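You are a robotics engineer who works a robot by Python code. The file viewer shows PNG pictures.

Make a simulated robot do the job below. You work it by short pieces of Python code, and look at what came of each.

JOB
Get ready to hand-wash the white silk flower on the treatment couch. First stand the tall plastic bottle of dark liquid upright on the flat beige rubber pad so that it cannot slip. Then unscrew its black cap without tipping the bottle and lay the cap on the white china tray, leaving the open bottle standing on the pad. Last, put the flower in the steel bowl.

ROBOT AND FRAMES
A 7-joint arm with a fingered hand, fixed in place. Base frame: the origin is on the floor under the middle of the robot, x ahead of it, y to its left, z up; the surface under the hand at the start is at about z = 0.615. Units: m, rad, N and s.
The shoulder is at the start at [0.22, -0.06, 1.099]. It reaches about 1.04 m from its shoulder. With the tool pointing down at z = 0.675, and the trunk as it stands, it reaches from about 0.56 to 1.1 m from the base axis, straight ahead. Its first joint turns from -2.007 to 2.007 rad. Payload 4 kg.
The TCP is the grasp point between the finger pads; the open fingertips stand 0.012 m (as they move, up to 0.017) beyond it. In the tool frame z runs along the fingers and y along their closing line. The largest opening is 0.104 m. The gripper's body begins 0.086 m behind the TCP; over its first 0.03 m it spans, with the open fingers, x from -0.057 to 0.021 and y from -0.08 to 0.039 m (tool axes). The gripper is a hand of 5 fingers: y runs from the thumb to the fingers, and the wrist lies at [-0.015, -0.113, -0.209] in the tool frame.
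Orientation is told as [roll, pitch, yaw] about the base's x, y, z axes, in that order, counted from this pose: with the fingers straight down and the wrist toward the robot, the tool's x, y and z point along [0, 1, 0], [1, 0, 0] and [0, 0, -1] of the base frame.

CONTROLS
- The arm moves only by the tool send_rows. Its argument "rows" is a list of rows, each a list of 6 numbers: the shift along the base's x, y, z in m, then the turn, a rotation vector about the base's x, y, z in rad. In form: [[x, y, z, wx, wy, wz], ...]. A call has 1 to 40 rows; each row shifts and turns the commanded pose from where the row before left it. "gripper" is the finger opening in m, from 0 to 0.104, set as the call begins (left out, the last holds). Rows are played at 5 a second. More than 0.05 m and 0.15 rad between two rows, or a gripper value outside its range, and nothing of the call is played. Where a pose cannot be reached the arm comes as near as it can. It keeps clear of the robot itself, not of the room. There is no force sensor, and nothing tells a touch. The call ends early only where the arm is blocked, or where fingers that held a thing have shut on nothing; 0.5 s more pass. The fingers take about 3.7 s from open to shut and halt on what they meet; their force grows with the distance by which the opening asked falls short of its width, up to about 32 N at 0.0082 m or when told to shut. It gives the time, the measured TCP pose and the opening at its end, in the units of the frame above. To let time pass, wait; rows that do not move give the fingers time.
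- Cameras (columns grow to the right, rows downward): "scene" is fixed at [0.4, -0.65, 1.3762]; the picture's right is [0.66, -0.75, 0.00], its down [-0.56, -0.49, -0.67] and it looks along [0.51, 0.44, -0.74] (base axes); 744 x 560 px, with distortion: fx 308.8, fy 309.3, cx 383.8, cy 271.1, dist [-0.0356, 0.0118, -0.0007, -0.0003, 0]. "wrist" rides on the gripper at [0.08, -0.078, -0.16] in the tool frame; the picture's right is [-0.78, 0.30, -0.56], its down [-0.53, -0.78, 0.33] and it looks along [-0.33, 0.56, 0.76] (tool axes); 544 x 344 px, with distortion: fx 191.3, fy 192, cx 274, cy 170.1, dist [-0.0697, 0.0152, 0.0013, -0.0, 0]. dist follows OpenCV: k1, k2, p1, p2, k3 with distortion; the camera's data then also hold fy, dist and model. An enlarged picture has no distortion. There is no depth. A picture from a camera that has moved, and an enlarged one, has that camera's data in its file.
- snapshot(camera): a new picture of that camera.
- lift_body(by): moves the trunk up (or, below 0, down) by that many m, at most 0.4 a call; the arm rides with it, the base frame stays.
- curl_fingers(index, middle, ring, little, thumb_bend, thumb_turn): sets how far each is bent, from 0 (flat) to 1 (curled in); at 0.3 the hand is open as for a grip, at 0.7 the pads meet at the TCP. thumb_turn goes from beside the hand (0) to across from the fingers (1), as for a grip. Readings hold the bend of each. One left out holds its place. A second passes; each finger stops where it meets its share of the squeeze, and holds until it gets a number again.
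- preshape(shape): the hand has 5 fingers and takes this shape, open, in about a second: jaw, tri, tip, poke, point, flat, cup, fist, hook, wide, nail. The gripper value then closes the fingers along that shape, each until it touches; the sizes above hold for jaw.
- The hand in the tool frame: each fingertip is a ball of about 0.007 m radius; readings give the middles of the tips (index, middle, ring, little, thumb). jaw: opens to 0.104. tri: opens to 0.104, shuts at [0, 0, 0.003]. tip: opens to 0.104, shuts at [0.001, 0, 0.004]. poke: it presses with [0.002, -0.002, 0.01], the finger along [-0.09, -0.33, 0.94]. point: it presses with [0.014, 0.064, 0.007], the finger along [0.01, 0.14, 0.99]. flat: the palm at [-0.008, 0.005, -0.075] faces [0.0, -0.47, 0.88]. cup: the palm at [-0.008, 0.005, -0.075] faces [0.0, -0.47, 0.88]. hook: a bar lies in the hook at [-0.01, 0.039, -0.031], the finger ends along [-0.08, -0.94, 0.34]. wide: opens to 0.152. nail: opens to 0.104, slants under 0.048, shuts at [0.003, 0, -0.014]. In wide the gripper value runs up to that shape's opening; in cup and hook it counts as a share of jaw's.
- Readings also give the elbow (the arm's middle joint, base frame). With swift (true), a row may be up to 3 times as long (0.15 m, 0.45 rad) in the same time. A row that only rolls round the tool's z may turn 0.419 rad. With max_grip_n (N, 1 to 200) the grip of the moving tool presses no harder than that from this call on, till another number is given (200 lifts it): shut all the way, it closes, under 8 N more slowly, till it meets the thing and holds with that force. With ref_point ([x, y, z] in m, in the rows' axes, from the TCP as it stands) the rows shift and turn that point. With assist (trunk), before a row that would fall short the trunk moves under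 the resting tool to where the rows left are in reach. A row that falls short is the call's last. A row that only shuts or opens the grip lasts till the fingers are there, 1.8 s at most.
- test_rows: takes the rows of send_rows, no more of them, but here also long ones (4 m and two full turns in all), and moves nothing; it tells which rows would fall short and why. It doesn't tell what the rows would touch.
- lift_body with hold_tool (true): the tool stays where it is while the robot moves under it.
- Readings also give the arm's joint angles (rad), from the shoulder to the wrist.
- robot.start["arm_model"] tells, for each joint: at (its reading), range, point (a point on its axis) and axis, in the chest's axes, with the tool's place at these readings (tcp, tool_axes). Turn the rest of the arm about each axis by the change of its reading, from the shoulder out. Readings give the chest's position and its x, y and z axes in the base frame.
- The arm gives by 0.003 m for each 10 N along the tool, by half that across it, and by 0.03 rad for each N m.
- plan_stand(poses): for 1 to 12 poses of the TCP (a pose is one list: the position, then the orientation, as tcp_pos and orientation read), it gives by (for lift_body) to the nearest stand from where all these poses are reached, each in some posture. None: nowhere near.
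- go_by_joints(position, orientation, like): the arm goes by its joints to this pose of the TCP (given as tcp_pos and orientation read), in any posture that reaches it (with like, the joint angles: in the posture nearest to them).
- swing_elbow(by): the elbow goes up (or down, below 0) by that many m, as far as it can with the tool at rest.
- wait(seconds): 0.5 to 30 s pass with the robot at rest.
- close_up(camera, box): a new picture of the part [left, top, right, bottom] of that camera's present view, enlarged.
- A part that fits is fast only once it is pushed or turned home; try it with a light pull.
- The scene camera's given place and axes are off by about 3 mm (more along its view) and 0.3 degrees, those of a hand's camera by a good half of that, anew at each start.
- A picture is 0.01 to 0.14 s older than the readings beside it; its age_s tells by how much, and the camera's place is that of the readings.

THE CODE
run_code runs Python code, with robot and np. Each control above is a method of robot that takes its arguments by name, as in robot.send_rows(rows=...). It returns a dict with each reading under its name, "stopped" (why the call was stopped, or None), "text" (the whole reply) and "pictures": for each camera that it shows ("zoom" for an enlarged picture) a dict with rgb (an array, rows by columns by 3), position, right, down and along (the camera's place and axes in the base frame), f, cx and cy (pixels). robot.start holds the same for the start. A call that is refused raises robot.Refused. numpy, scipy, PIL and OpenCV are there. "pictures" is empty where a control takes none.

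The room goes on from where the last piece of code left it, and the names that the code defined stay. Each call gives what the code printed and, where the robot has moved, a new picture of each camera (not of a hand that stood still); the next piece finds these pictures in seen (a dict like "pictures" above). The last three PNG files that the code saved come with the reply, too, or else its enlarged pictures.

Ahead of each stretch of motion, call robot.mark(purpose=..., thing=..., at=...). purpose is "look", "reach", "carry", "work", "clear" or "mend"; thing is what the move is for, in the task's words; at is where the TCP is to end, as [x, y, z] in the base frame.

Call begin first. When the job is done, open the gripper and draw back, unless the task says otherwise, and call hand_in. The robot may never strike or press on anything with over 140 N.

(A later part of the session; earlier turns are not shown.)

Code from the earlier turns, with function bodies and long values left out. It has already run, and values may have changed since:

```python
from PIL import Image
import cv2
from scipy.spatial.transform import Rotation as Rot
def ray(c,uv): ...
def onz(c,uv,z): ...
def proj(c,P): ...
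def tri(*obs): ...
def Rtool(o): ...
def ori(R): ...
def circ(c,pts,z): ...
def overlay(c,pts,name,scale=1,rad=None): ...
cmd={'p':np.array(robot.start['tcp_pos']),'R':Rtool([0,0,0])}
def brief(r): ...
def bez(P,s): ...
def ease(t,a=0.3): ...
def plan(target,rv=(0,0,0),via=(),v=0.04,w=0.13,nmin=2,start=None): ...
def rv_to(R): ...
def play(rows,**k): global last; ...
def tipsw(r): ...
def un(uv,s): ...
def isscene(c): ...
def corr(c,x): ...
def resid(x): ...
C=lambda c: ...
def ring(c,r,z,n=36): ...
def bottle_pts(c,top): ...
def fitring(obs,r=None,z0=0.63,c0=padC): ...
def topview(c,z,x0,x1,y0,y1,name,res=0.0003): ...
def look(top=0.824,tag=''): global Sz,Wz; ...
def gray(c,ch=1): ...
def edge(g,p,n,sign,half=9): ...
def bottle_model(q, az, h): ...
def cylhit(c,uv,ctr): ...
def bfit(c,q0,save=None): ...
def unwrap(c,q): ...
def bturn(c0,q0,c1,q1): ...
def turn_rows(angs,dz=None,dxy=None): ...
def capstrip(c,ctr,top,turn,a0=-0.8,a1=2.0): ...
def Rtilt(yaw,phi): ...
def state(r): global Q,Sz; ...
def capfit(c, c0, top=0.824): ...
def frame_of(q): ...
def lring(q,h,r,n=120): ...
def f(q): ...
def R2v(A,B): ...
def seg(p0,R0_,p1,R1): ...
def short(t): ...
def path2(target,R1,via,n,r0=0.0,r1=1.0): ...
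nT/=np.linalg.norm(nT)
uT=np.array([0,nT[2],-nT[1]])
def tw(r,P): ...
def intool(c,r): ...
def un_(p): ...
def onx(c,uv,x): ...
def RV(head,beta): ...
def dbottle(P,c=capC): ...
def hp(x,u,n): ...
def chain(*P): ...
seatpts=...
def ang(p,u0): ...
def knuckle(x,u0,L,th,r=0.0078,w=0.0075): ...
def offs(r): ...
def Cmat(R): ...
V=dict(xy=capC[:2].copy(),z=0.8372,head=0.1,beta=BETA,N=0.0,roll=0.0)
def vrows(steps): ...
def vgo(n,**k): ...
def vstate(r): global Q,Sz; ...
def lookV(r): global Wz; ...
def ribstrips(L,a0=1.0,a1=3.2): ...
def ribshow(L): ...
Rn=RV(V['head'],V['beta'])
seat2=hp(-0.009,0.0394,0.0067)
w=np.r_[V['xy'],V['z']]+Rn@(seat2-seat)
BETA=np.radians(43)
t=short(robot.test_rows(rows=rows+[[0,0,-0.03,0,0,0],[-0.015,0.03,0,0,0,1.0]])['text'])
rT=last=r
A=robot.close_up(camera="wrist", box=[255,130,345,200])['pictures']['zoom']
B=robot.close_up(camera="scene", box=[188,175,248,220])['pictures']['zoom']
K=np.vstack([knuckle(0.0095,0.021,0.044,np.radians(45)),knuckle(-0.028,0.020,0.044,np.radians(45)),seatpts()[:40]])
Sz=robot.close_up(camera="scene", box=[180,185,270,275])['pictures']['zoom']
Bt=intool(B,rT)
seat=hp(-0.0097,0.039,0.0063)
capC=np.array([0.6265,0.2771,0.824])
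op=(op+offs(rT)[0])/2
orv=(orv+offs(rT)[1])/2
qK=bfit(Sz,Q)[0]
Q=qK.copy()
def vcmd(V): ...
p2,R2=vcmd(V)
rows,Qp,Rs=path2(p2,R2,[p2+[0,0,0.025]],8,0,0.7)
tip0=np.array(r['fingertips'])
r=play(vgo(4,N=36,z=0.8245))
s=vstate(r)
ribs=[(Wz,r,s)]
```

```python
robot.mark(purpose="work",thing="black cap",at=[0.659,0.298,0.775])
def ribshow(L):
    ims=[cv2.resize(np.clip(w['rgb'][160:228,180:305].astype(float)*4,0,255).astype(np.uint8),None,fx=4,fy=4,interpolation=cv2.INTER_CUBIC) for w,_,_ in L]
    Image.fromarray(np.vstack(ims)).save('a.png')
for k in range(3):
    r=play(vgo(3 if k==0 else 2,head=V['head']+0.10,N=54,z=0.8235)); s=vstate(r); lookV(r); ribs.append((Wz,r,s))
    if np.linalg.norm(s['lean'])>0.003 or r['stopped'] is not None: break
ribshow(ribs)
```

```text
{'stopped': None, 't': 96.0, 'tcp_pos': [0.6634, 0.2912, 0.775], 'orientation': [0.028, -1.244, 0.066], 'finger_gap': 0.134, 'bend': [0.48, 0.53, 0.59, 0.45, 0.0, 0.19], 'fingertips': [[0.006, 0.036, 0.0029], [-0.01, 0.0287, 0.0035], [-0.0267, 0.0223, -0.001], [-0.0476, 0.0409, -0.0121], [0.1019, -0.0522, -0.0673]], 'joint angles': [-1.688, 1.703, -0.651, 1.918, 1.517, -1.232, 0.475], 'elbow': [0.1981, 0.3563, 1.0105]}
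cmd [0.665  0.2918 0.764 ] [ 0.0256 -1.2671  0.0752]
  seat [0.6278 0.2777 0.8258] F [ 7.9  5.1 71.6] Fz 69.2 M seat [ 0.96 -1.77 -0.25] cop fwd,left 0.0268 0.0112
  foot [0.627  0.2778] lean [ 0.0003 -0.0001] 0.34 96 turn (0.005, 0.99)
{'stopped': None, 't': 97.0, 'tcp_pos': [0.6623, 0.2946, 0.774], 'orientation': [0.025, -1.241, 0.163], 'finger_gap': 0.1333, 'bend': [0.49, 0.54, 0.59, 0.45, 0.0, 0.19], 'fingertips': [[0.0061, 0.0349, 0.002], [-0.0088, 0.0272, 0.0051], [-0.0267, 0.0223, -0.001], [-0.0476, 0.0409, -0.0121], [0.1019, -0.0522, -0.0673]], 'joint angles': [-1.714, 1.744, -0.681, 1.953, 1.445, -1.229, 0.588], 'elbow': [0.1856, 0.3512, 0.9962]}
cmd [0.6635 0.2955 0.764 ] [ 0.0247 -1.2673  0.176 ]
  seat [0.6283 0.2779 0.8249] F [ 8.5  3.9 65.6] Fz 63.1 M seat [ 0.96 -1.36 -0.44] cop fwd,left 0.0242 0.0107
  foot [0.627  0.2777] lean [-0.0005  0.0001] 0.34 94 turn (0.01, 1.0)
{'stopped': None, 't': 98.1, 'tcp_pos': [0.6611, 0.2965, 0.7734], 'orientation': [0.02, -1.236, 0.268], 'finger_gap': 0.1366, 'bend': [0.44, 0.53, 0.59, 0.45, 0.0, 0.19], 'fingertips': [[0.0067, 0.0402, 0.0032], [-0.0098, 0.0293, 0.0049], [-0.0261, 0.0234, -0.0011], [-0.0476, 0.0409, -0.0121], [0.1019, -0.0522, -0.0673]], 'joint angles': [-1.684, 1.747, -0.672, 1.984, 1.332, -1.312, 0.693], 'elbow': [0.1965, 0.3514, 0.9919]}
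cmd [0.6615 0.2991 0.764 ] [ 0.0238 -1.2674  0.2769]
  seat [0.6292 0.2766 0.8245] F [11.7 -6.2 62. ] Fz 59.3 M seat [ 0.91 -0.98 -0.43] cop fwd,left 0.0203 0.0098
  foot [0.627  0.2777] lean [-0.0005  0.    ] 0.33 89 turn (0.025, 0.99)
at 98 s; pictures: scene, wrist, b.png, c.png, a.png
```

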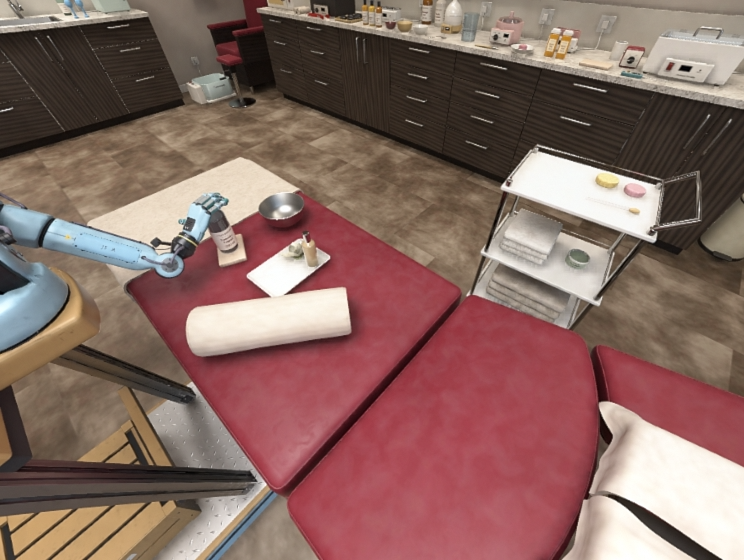

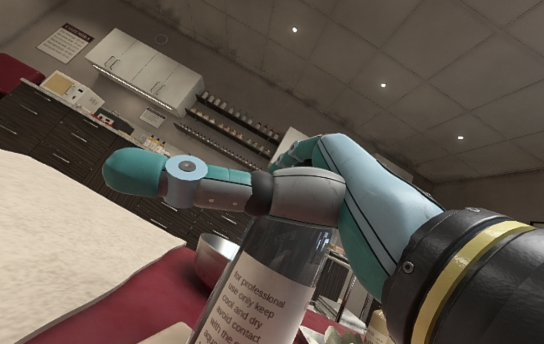

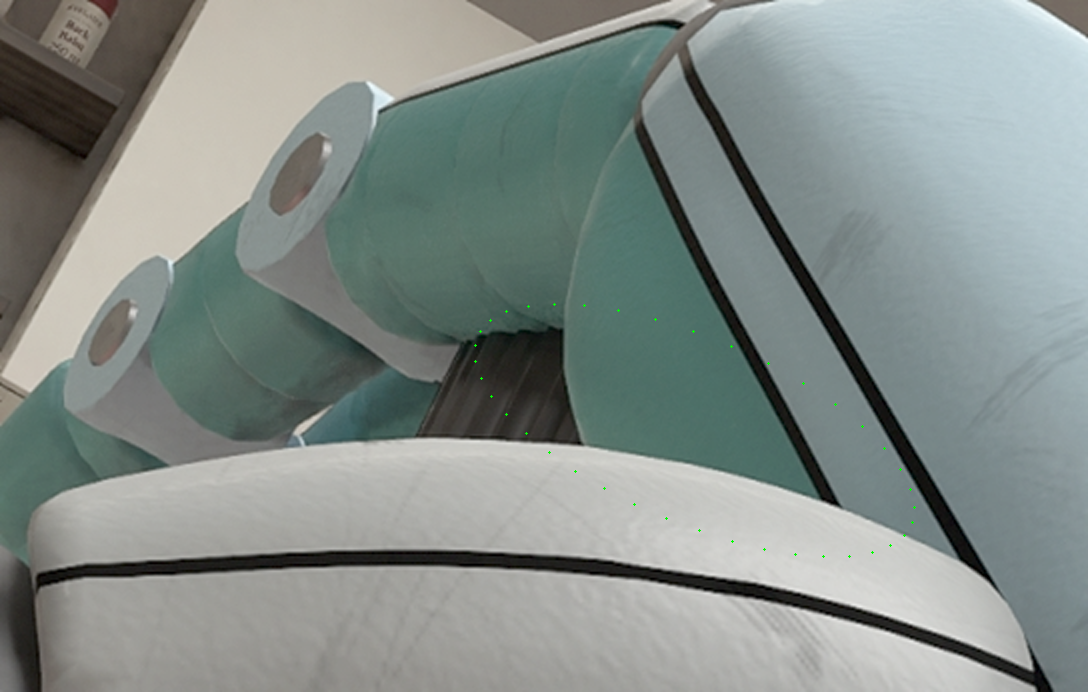

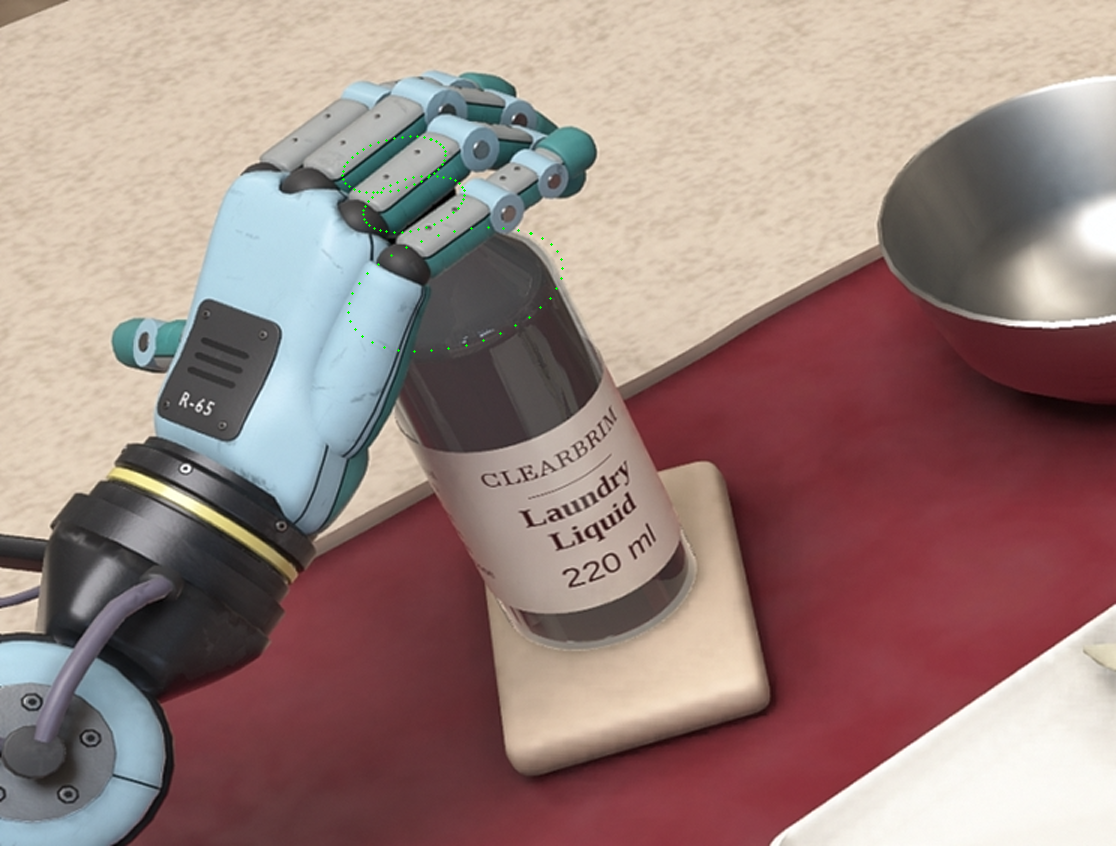

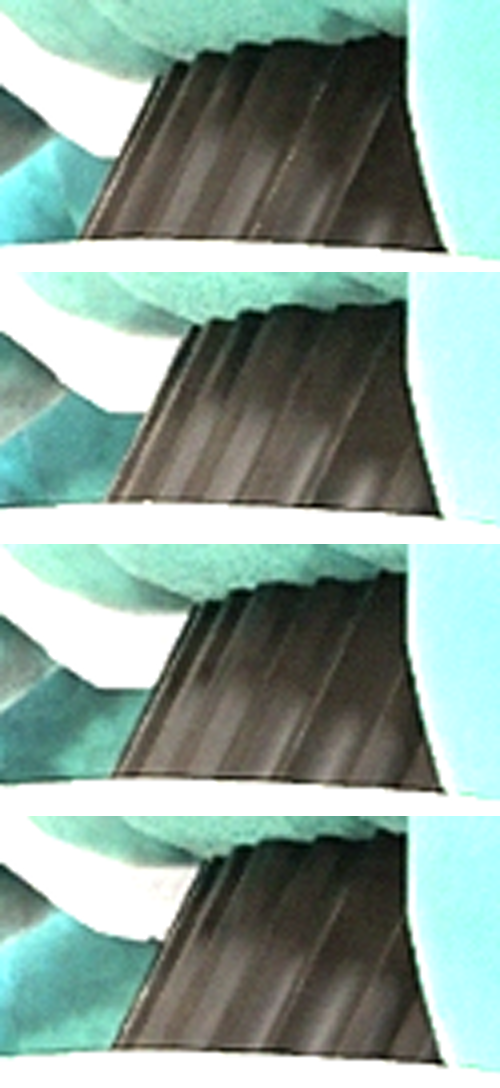

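```python
robot.mark(purpose="work",thing="black cap",at=[0.653,0.306,0.773])
ribs=ribs[-1:]
for k in range(3):
    r=play(vgo(2,head=V['head']+0.10,N=(62,68,68)[k],z=0.822)); s=vstate(r); lookV(r); ribs.append((Wz,r,s))
    if np.linalg.norm(s['lean'])>0.003 or r['stopped'] is not None: break
ribshow(ribs)
```

```text
{'stopped': None, 't': 99.1, 'tcp_pos': [0.6583, 0.3012, 0.774], 'orientation': [0.018, -1.236, 0.372], 'finger_gap': 0.1344, 'bend': [0.46, 0.5, 0.59, 0.45, 0.0, 0.19], 'fingertips': [[0.0079, 0.0391, 0.003], [-0.0134, 0.0321, 0.0046], [-0.0261, 0.0234, -0.0011], [-0.0476, 0.0409, -0.0121], [0.1019, -0.0522, -0.0673]], 'joint angles': [-1.691, 1.789, -0.698, 2.005, 1.262, -1.354, 0.799], 'elbow': [0.1973, 0.3482, 0.9769]}
cmd [0.6596 0.3025 0.7612] [ 0.0263 -1.2709  0.3745]
  seat [0.6285 0.2782 0.8251] F [10.   4.9 83. ] Fz 79.9 M seat [ 1.39 -1.41 -0.36] cop fwd,left 0.023 0.0091
  foot [0.6271 0.2776] lean [-0.0008 -0.0002] 0.31 84 turn (0.035, 0.99)
{'stopped': None, 't': 99.9, 'tcp_pos': [0.6565, 0.3026, 0.7735], 'orientation': [0.003, -1.237, 0.481], 'finger_gap': 0.1343, 'bend': [0.46, 0.51, 0.58, 0.45, 0.0, 0.19], 'fingertips': [[0.0081, 0.0384, 0.0029], [-0.0124, 0.0309, 0.0062], [-0.0261, 0.0234, -0.0011], [-0.0476, 0.0409, -0.0121], [0.1019, -0.0522, -0.0673]], 'joint angles': [-1.695, 1.834, -0.726, 2.021, 1.204, -1.401, 0.894], 'elbow': [0.1988, 0.3408, 0.9582]}
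cmd [0.6573 0.3058 0.7602] [ 0.028  -1.2736  0.4729]
  seat [0.6289 0.2771 0.8246] F [14.4 -5.4 85.8] Fz 82.9 M seat [ 1.38 -1.4  -0.54] cop fwd,left 0.0228 0.0065
  foot [0.6271 0.2776] lean [-0.0007 -0.0003] 0.12 82 turn (0.04, 0.99)
{'stopped': None, 't': 100.9, 'tcp_pos': [0.6531, 0.307, 0.7743], 'orientation': [-0.008, -1.233, 0.598], 'finger_gap': 0.134, 'bend': [0.47, 0.51, 0.58, 0.45, 0.0, 0.19], 'fingertips': [[0.0081, 0.0384, 0.0029], [-0.0124, 0.0309, 0.0062], [-0.0259, 0.0245, -0.0011], [-0.0476, 0.0409, -0.0121], [0.1019, -0.0522, -0.0673]], 'joint angles': [-1.702, 1.892, -0.763, 2.03, 1.155, -1.45, 0.997], 'elbow': [0.1948, 0.3348, 0.9391]}
cmd [0.6544 0.3087 0.7602] [ 0.027  -1.2736  0.5739]
  seat [0.6284 0.279  0.8256] F [10.3  6.5 91. ] Fz 87.6 M seat [ 1.46 -1.31 -0.32] cop fwd,left 0.0218 0.0053
  foot [0.6271 0.2776] lean [-0.0007 -0.0002] 0.19 80 turn (0.05, 0.99)
at 101 s; pictures: scene, wrist, b.png, c.png, a.png
```

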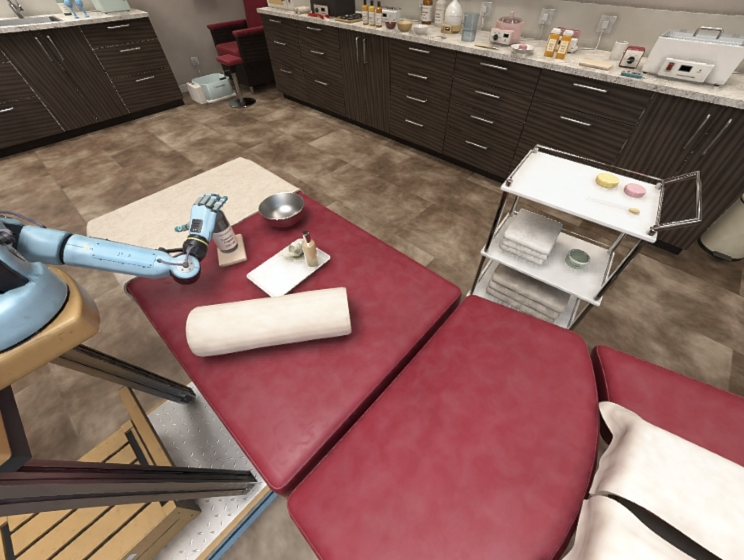

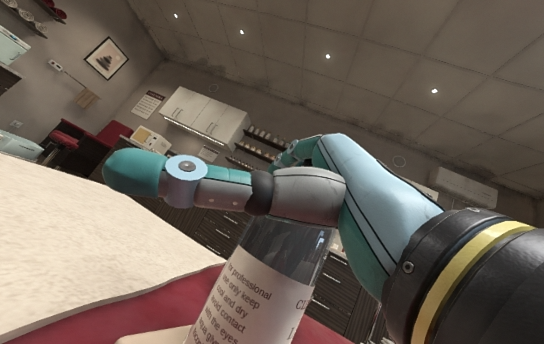

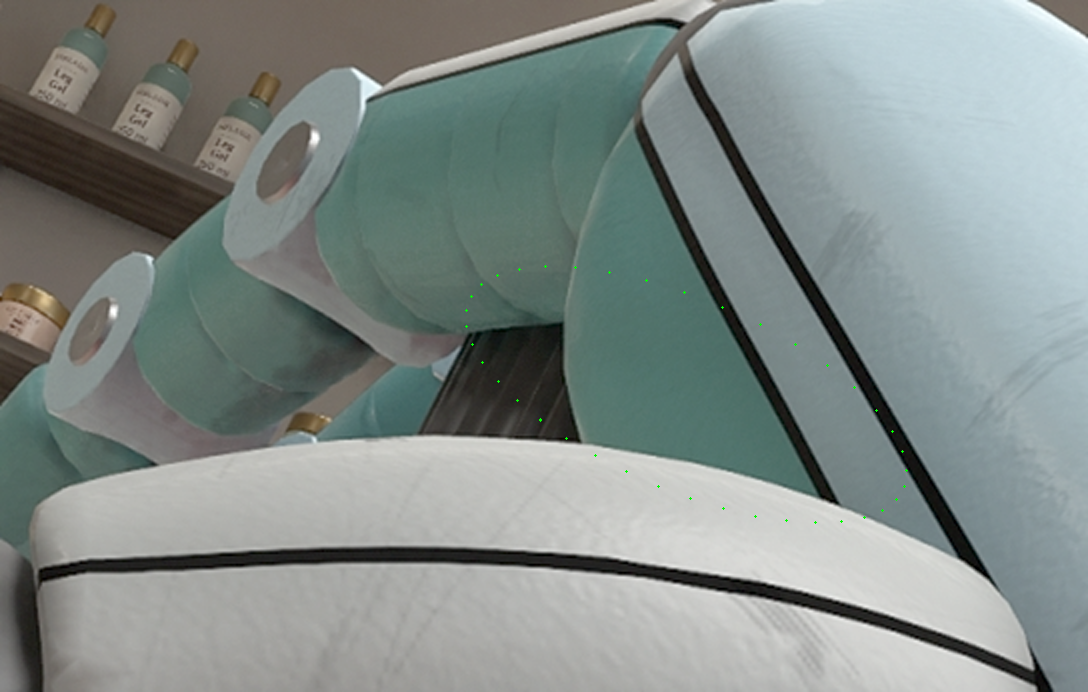

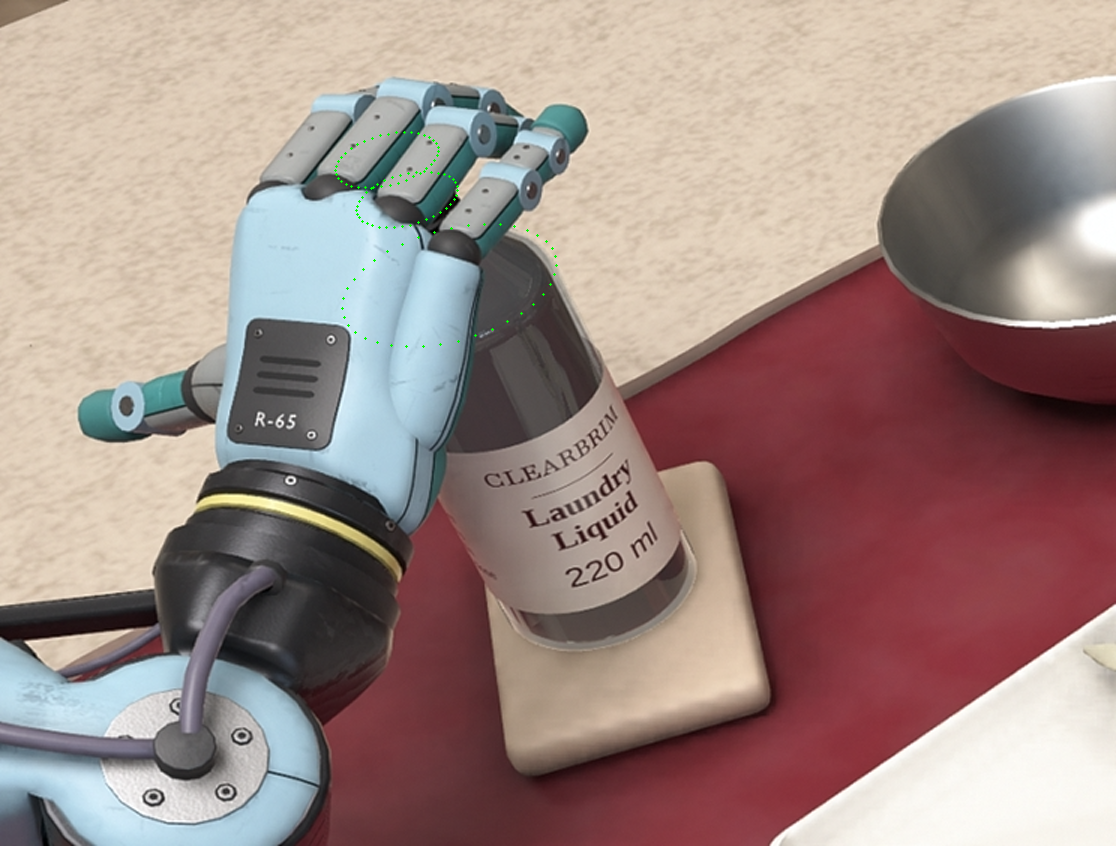

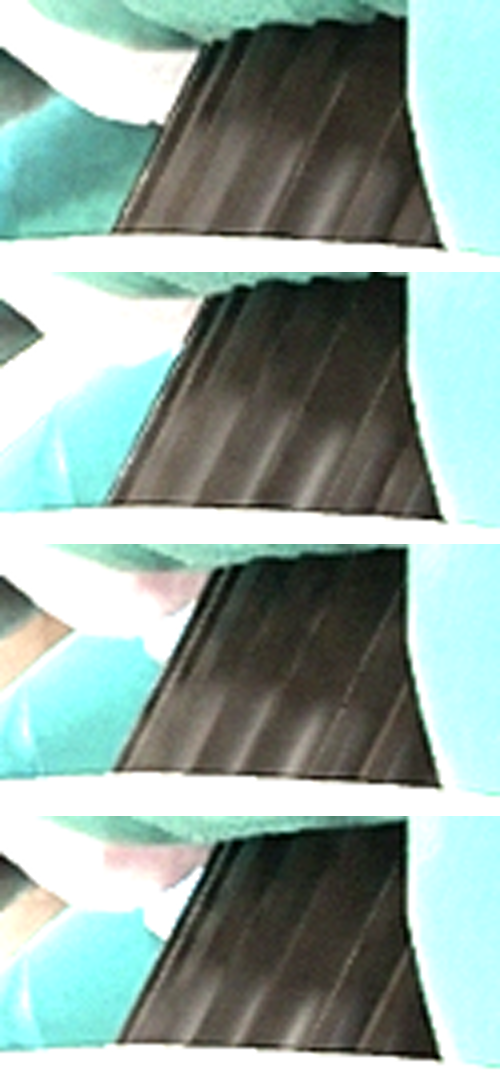

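```python
robot.mark(purpose="work",thing="black cap",at=[0.633,0.316,0.774])
ribs=ribs[-1:]
V0=dict(V); rows=vgo(8,head=1.25); print(short(robot.test_rows(rows=rows)['text'])); V=V0
r=play(vgo(4,head=V['head']+0.30,N=64)); s=vstate(r); lookV(r); ribs.append((Wz,r,s))
ribshow(ribs)
```

```text
('7', "the arm would meet the robot's body", '0.002', '0.052')
{'stopped': None, 't': 102.3, 'tcp_pos': [0.6425, 0.3126, 0.7727], 'orientation': [-0.023, -1.233, 0.914], 'finger_gap': 0.1331, 'bend': [0.47, 0.51, 0.58, 0.45, 0.0, 0.19], 'fingertips': [[0.0087, 0.0371, 0.0031], [-0.0124, 0.0309, 0.0062], [-0.0259, 0.0245, -0.0011], [-0.0476, 0.0409, -0.0121], [0.1019, -0.0522, -0.0673]], 'joint angles': [-1.634, 2.005, -0.85, 2.012, 1.035, -1.695, 1.216], 'elbow': [0.2255, 0.3139, 0.8971]}
cmd [0.6441 0.3152 0.7608] [ 0.0224 -1.2718  0.8783]
  seat [0.6271 0.2786 0.8241] F [ 5.1  4.3 75.8] Fz 74.0 M seat [ 1.26 -0.78 -0.26] cop fwd,left 0.0199 0.0023
  foot [0.627  0.2777] lean [-0.0005 -0.0002] 0.43 62 turn (0.055, 0.77)
at 102 s; pictures: scene, wrist, b.png, c.png, a.png
```

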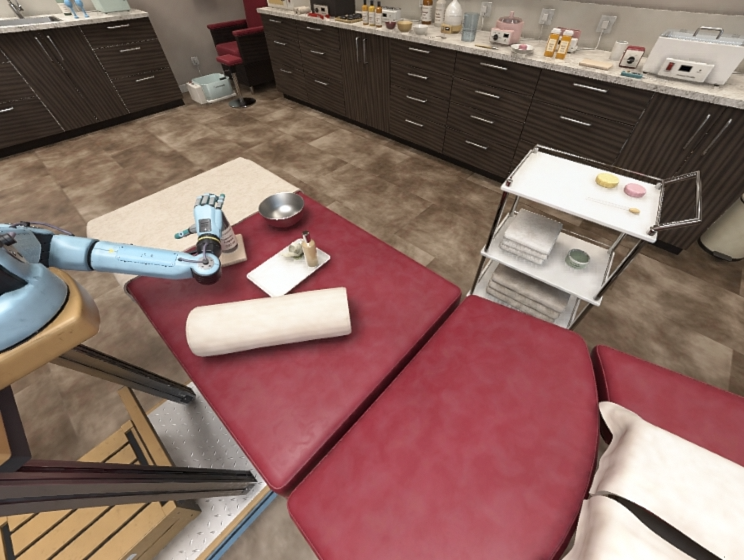

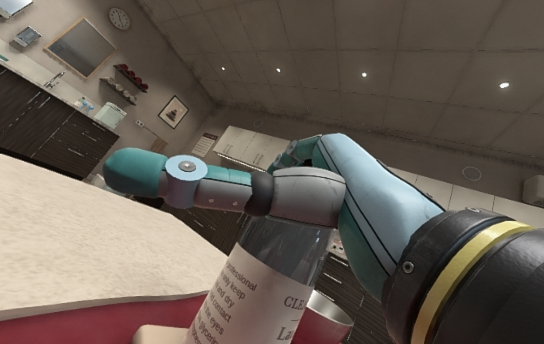

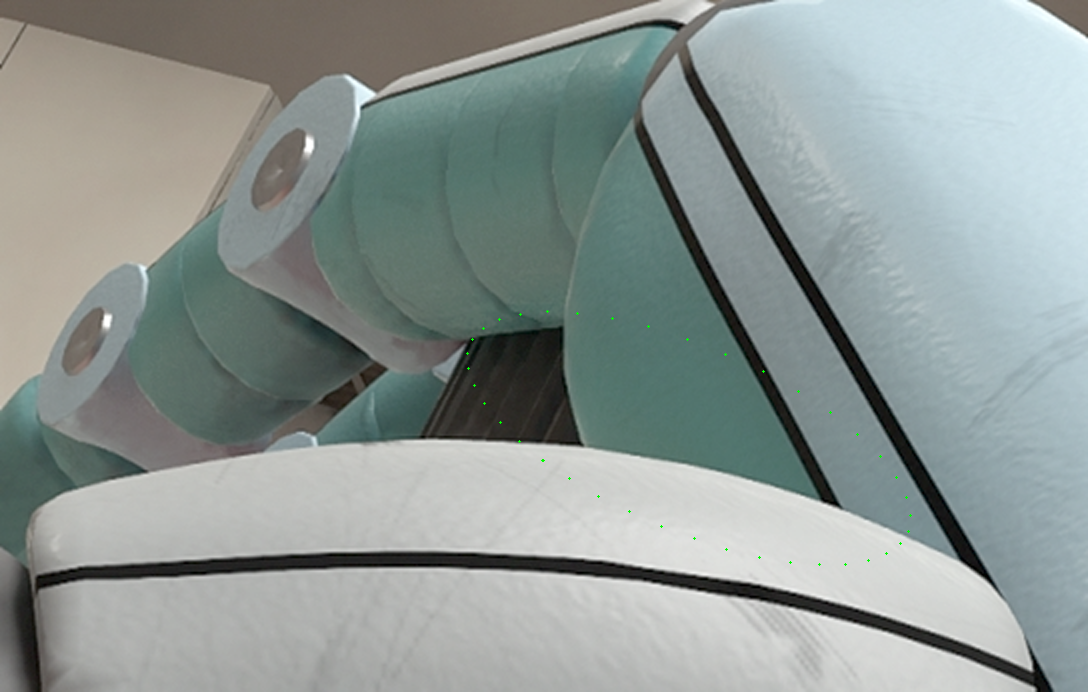

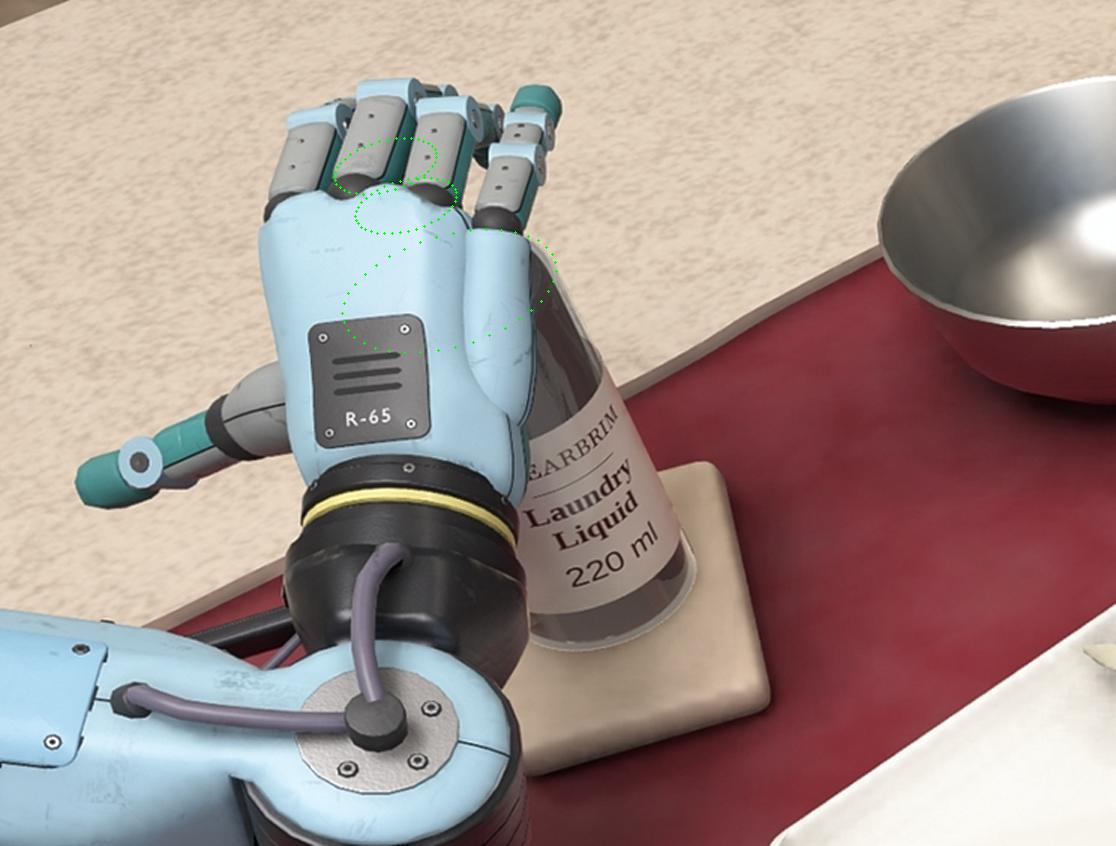

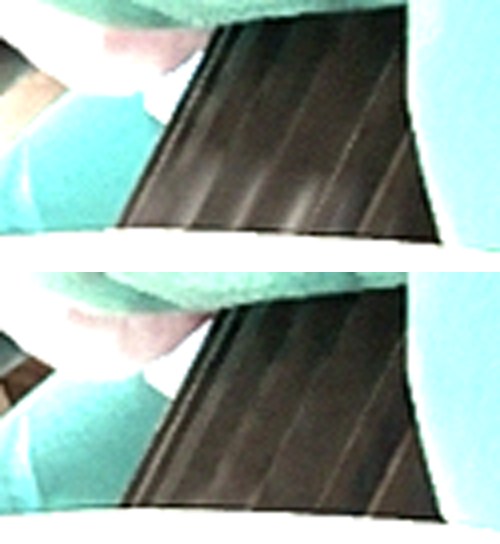

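```python
robot.mark(purpose="work",thing="black cap",at=[0.636,0.315,0.775])
V0=dict(V); rows=vgo(4,head=1.08,N=20,z=0.8255); t=short(robot.test_rows(rows=rows+[[0,0,0.05,0,0,0]])['text']); print(t)
if t=='OK':
    r=play(rows); s=vstate(r); lookV(r); ribs.append((Wz,r,s)); ribshow(ribs)
else: V=V0
```

```text
OK
{'stopped': None, 't': 103.7, 'tcp_pos': [0.636, 0.3151, 0.7751], 'orientation': [-0.015, -1.234, 1.091], 'finger_gap': 0.1318, 'bend': [0.5, 0.53, 0.6, 0.45, 0.01, 0.19], 'fingertips': [[0.0067, 0.0329, 0.004], [-0.0112, 0.0274, 0.0069], [-0.0255, 0.022, -0.001], [-0.0476, 0.0409, -0.0121], [0.1019, -0.0522, -0.0673]], 'joint angles': [-1.536, 2.018, -0.895, 1.983, 0.942, -1.902, 1.292], 'elbow': [0.2646, 0.3085, 0.8931]}
cmd [0.6362 0.3159 0.7716] [ 0.0032 -1.2523  1.0766]
  seat [0.6272 0.2788 0.8264] F [ 3.9  4.9 25.3] Fz 23.6 M seat [ 0.28 -0.17 -0.11] cop fwd,left 0.0139 -0.0009
  foot [0.6313 0.2814] lean [-0.0136 -0.011 ] 0.73 48 turn (0.05, 0.22)
at 104 s; pictures: scene, wrist, b.png, c.png, a.png
```

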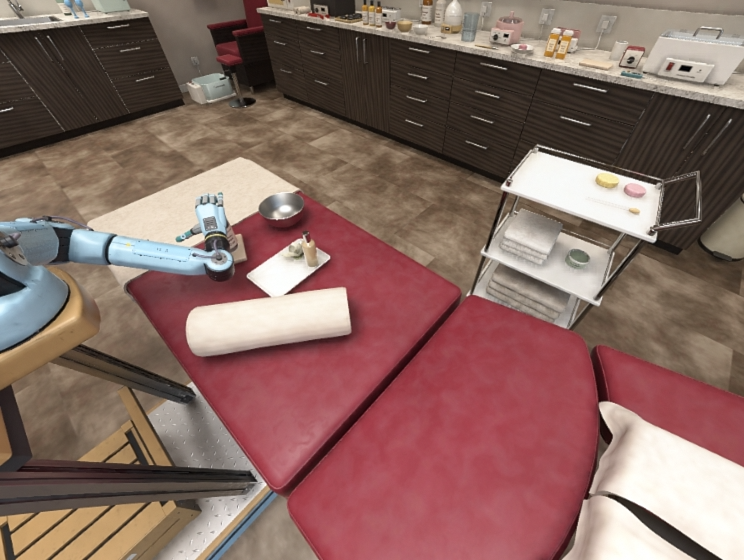

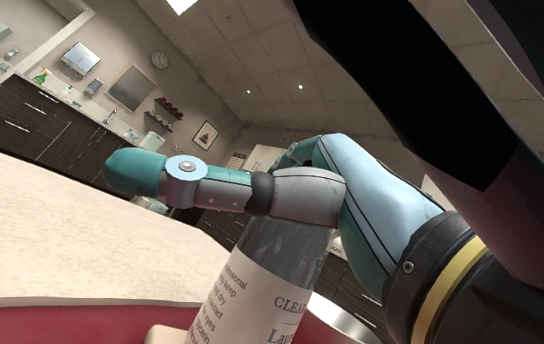

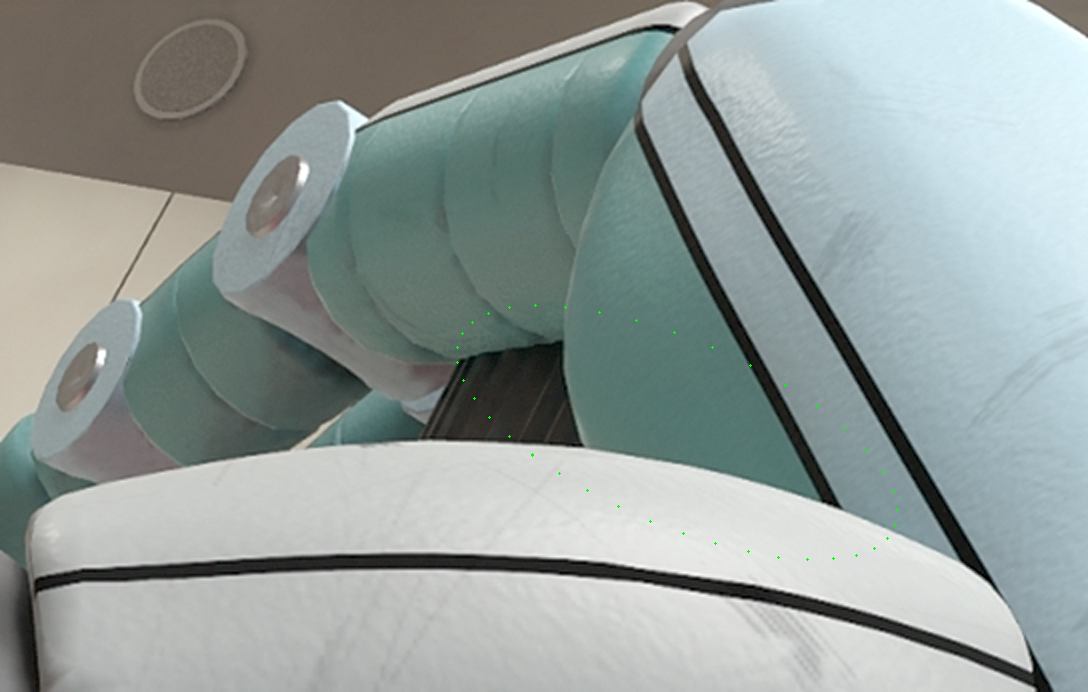

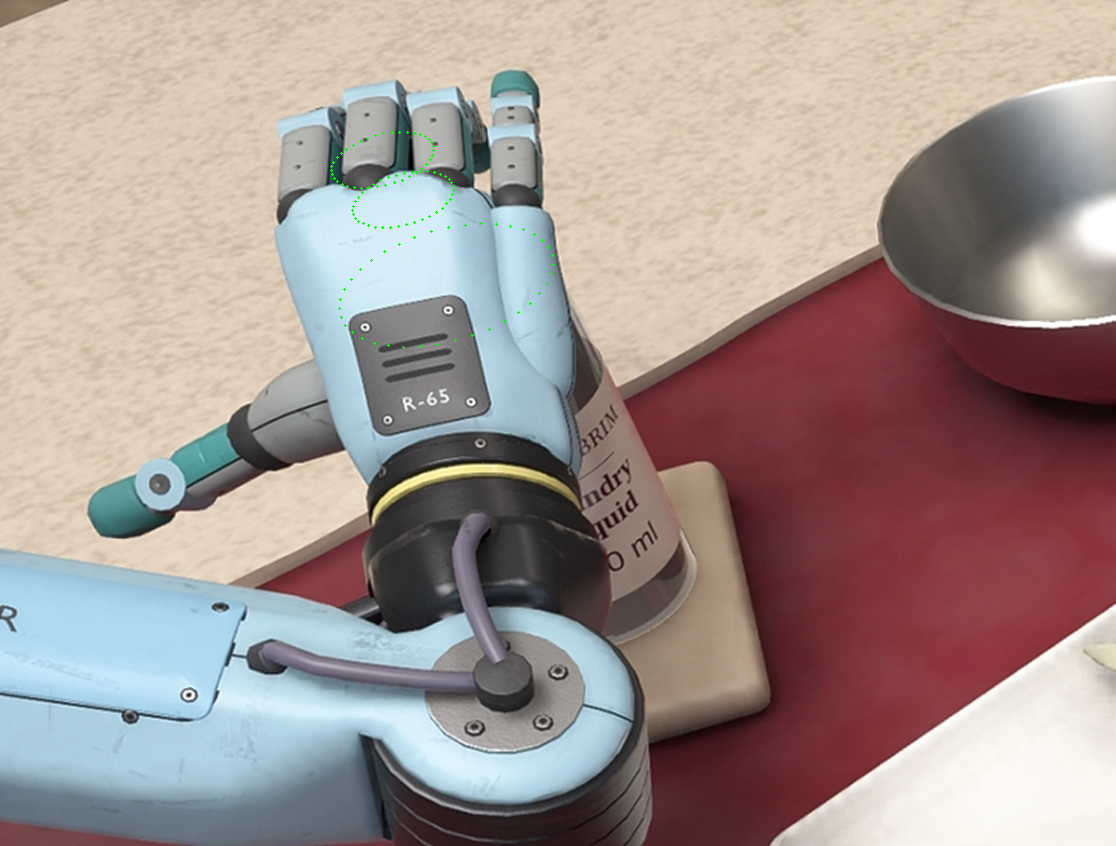

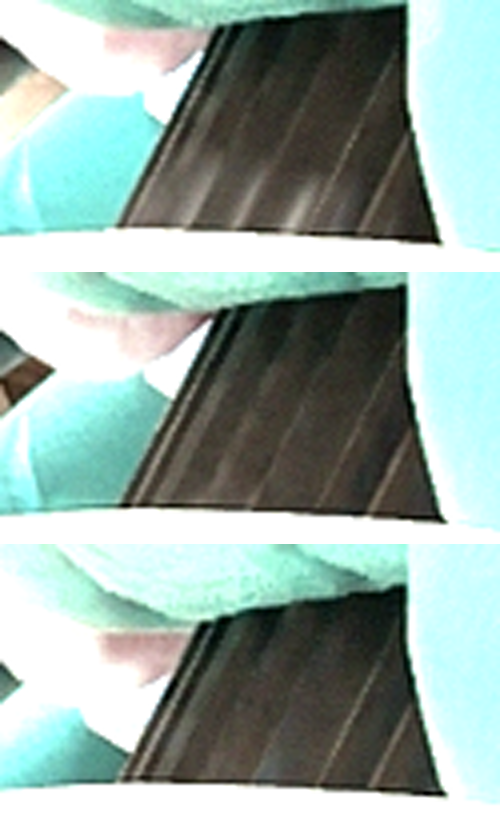

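```python
Q=qK.copy()
tp=np.array(last['fingertips'])
hand=np.vstack([chain(hp(.011,.021,-.0146),hp(.009,.052,.0165),tp[0]),chain(hp(-.008,.022,-.0146),hp(-.01,.061,.014),tp[1]),chain(hp(-.027,.018,-.0146),hp(-.027,.05,.018),tp[2]),chain(hp(-.045,-.04,-.005),hp(-.046,.012,-.008),tp[3]),chain(hp(-.01,-.06,.005),hp(.005,-.03,.005),tp[4])])
unl=vrows([dict(N=8,z=0.828),dict(N=0,z=0.831),dict(z=0.837)])
save=dict(cmd); cmd['p'],cmd['R']=vcmd(V)
s0=cmd['p'].copy(); e=np.array([0.630,0.283,0.868]); Rmid=Rtool([0,-0.1,-0.2])
rows,Qp,Rs=path2(e,Rmid,[s0+[0,0,0.06]],18,0.12,1.0); cmd.update(save)
dd=[round(float(dbottle(p+hand@Rk.T,capC).min()),3) for p,Rk in zip(Qp,Rs)]; print(dd,np.linalg.norm(np.array(rows)[:,3:],axis=1).max())
Y0=-2.3; hov=np.r_[capC[:2],0.842]
t=short(robot.test_rows(rows=unl+rows+[seg(e,Rmid,hov,Rtool([0,0,Y0])),[0,0,-0.025,0,0,0]]+[[0,0,0,0,0,0.5]]*13)['text']); print(len(unl+rows),t)
if t=='OK' and min(dd)>0.0135:
    robot.mark(purpose="reach",thing="black cap",at=[0.6265,0.277,0.8215])
    r=play(unl+rows)
    r=robot.preshape(shape="tri"); brief(r)
    r=play(plan(hov,rv_to(Rtool([0,0,Y0])),via=[hov+[0,0,0.025]],w=0.145),gripper=0.056); rU=r
    bc=capC[:2].copy(); look(0.8245)
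```

```text
[0.013, 0.014, 0.015, 0.017, 0.021, 0.024, 0.027, 0.029, 0.029, 0.03, 0.031, 0.034, 0.037, 0.041, 0.041, 0.042, 0.042, 0.042, 0.042] 0.1310977655171689
21 ('18, 19, 20, 21, 22', "the arm would meet the robot's body", '0.004', '0.122')
at 104 s; pictures: scene, wrist
```

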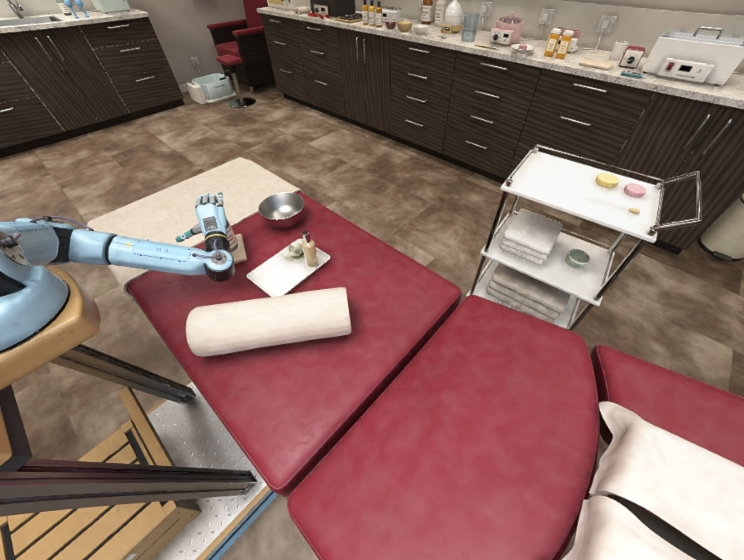

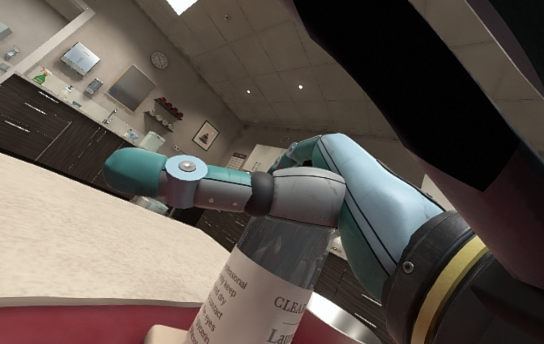

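```python
def mk(Rmid,e,n=18):
    save=dict(cmd); cmd['p'],cmd['R']=vcmd(V); s0=cmd['p'].copy()
    out=path2(e,Rmid,[s0+[0,0,0.06]],n,0.12,1.0); cmd.update(save); return out
for o,e in (([0,-0.1,0.9],[0.63,0.283,0.868]),([0,-0.1,0.4],[0.63,0.283,0.868]),([0,-0.1,-0.2],[0.68,0.283,0.868]),([0,-0.1,-0.2],[0.66,0.31,0.868]),([0,-0.4,-0.6],[0.66,0.283,0.885]),([0,-0.1,-1.0],[0.63,0.283,0.868])):
    Rmid=Rtool(o); e=np.array(e); rows,Qp,Rs=mk(Rmid,e,12)
    half=Rtool([0,0,(o[2]+Y0)/2]); pm=(e+hov)/2+[0,0,0.005]
    tt=robot.test_rows(rows=unl+rows+[seg(e,Rmid,pm,half),seg(pm,half,hov,Rtool([0,0,Y0])),[0,0,-0.025,0,0,0]]+[[0,0,0,0,0,0.5]]*13)['text']
    print(o,e,len(unl+rows),short(tt))
```

```text
[0, -0.1, 0.9] [0.63  0.283 0.868] 15 ('16, 17', "the arm would meet the robot's body", '0.006', '1.152')
[0, -0.1, 0.4] [0.63  0.283 0.868] 15 ('16', "the arm would meet the robot's body", '0.006', '0.89')
[0, -0.1, -0.2] [0.68  0.283 0.868] 15 OK
[0, -0.1, -0.2] [0.66  0.31  0.868] 15 OK
[0, -0.4, -0.6] [0.66  0.283 0.885] 15 OK
[0, -0.1, -1.0] [0.63  0.283 0.868] 15 ('13, 14, 15, 16', "the arm would meet the robot's body", '0.009', '0.314')
at 104 s; pictures: scene, wrist
```

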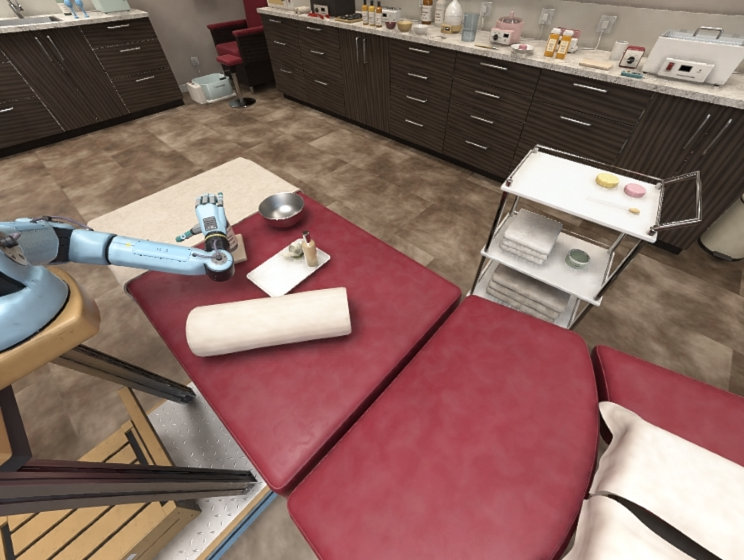

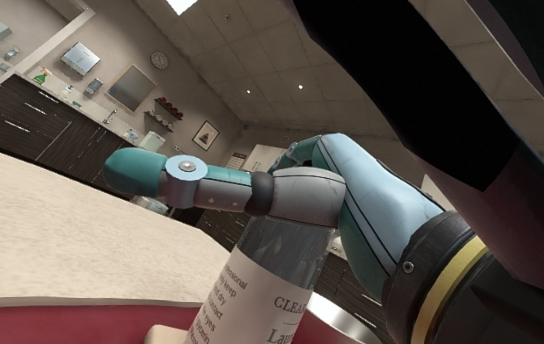

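```python
Rmid=Rtool([0,-0.4,-0.6]); e=np.array([0.66,0.283,0.885]); rows,Qp,Rs=mk(Rmid,e,19)
dd=[round(float(dbottle(p+hand@Rk.T,capC).min()),3) for p,Rk in zip(Qp,Rs)]; print(dd,np.linalg.norm(np.array(rows)[:,3:],axis=1).max())
t=short(robot.test_rows(rows=unl+rows+[seg(e,Rmid,hov,Rtool([0,0,Y0])),[0,0,-0.025,0,0,0]]+[[0,0,0,0,0,0.5]]*13)['text']); print(len(unl+rows),t)
if t=='OK' and min(dd)>0.0125:
    robot.mark(purpose="reach",thing="black cap",at=[0.6265,0.277,0.8215])
    r=play(unl+rows)
    if r['stopped'] is None:
        r=robot.preshape(shape="tri"); brief(r)
        rows=plan(hov,rv_to(Rtool([0,0,Y0])),via=[hov+[0,0,0.04]],w=0.145)
        t=short(robot.test_rows(rows=rows+[[0,0,-0.025,0,0,0]]+[[0,0,0,0,0,0.5]]*13)['text']); print(t)
        if t=='OK':
            r=play(rows,gripper=0.056); rU=r
            bc=capC[:2].copy(); look(0.8245)
```

```text
[0.013, 0.014, 0.016, 0.018, 0.021, 0.023, 0.026, 0.029, 0.031, 0.035, 0.039, 0.044, 0.05, 0.056, 0.062, 0.067, 0.071, 0.074, 0.075, 0.075] 0.13697752887169956
22 OK
{'stopped': None, 't': 108.5, 'tcp_pos': [0.6588, 0.2823, 0.8837], 'orientation': [-0.001, -0.398, -0.598], 'finger_gap': 0.1303, 'bend': [0.54, 0.55, 0.61, 0.45, 0.0, 0.18], 'fingertips': [[0.0059, 0.0289, 0.0035], [-0.0097, 0.0237, 0.0068], [-0.0251, 0.0205, -0.0016], [-0.0476, 0.0409, -0.0121], [0.1019, -0.0522, -0.0673]], 'joint angles': [-1.447, 0.902, -0.576, 1.946, 2.161, -0.745, -0.639], 'elbow': [0.2861, 0.2871, 1.3363]}
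cmd [0.66  0.283 0.885] [ 0.  -0.4 -0.6]
{'stopped': None, 't': 109.4, 'tcp_pos': [0.6589, 0.2821, 0.8838], 'orientation': [-0.001, -0.399, -0.598], 'finger_gap': 0.1031, 'bend': [0.3, 0.3, 0.92, 0.93, 0.3, 0.95], 'fingertips': [[0.0089, 0.0581, 0.0032], [-0.0092, 0.0586, 0.0044], [-0.0247, -0.0067, -0.0507], [-0.0364, -0.0093, -0.0577], [0.0038, -0.0613, 0.0004]], 'joint angles': [-1.445, 0.902, -0.576, 1.946, 2.159, -0.747, -0.637], 'elbow': [0.2849, 0.2883, 1.3353]}
OK
{'stopped': None, 't': 113.5, 'tcp_pos': [0.6252, 0.2769, 0.8412], 'orientation': [0.0, -0.003, -2.302], 'finger_gap': 0.0553, 'bend': [0.49, 0.49, 0.95, 0.96, 0.49, 1.0], 'fingertips': [[0.0082, 0.0346, 0.0044], [-0.0088, 0.036, 0.0044], [-0.0258, -0.0072, -0.054], [-0.0369, -0.0081, -0.062], [-0.0004, -0.0357, 0.0031]], 'joint angles': [-0.529, 0.974, 0.333, 1.506, 2.847, -1.372, 0.136], 'elbow': [0.5368, 0.1402, 1.3059]}
cmd [0.6265 0.2771 0.842 ] [-0.  -0.  -2.3]
at 114 s; pictures: scene, wrist, b.png, c.png
```

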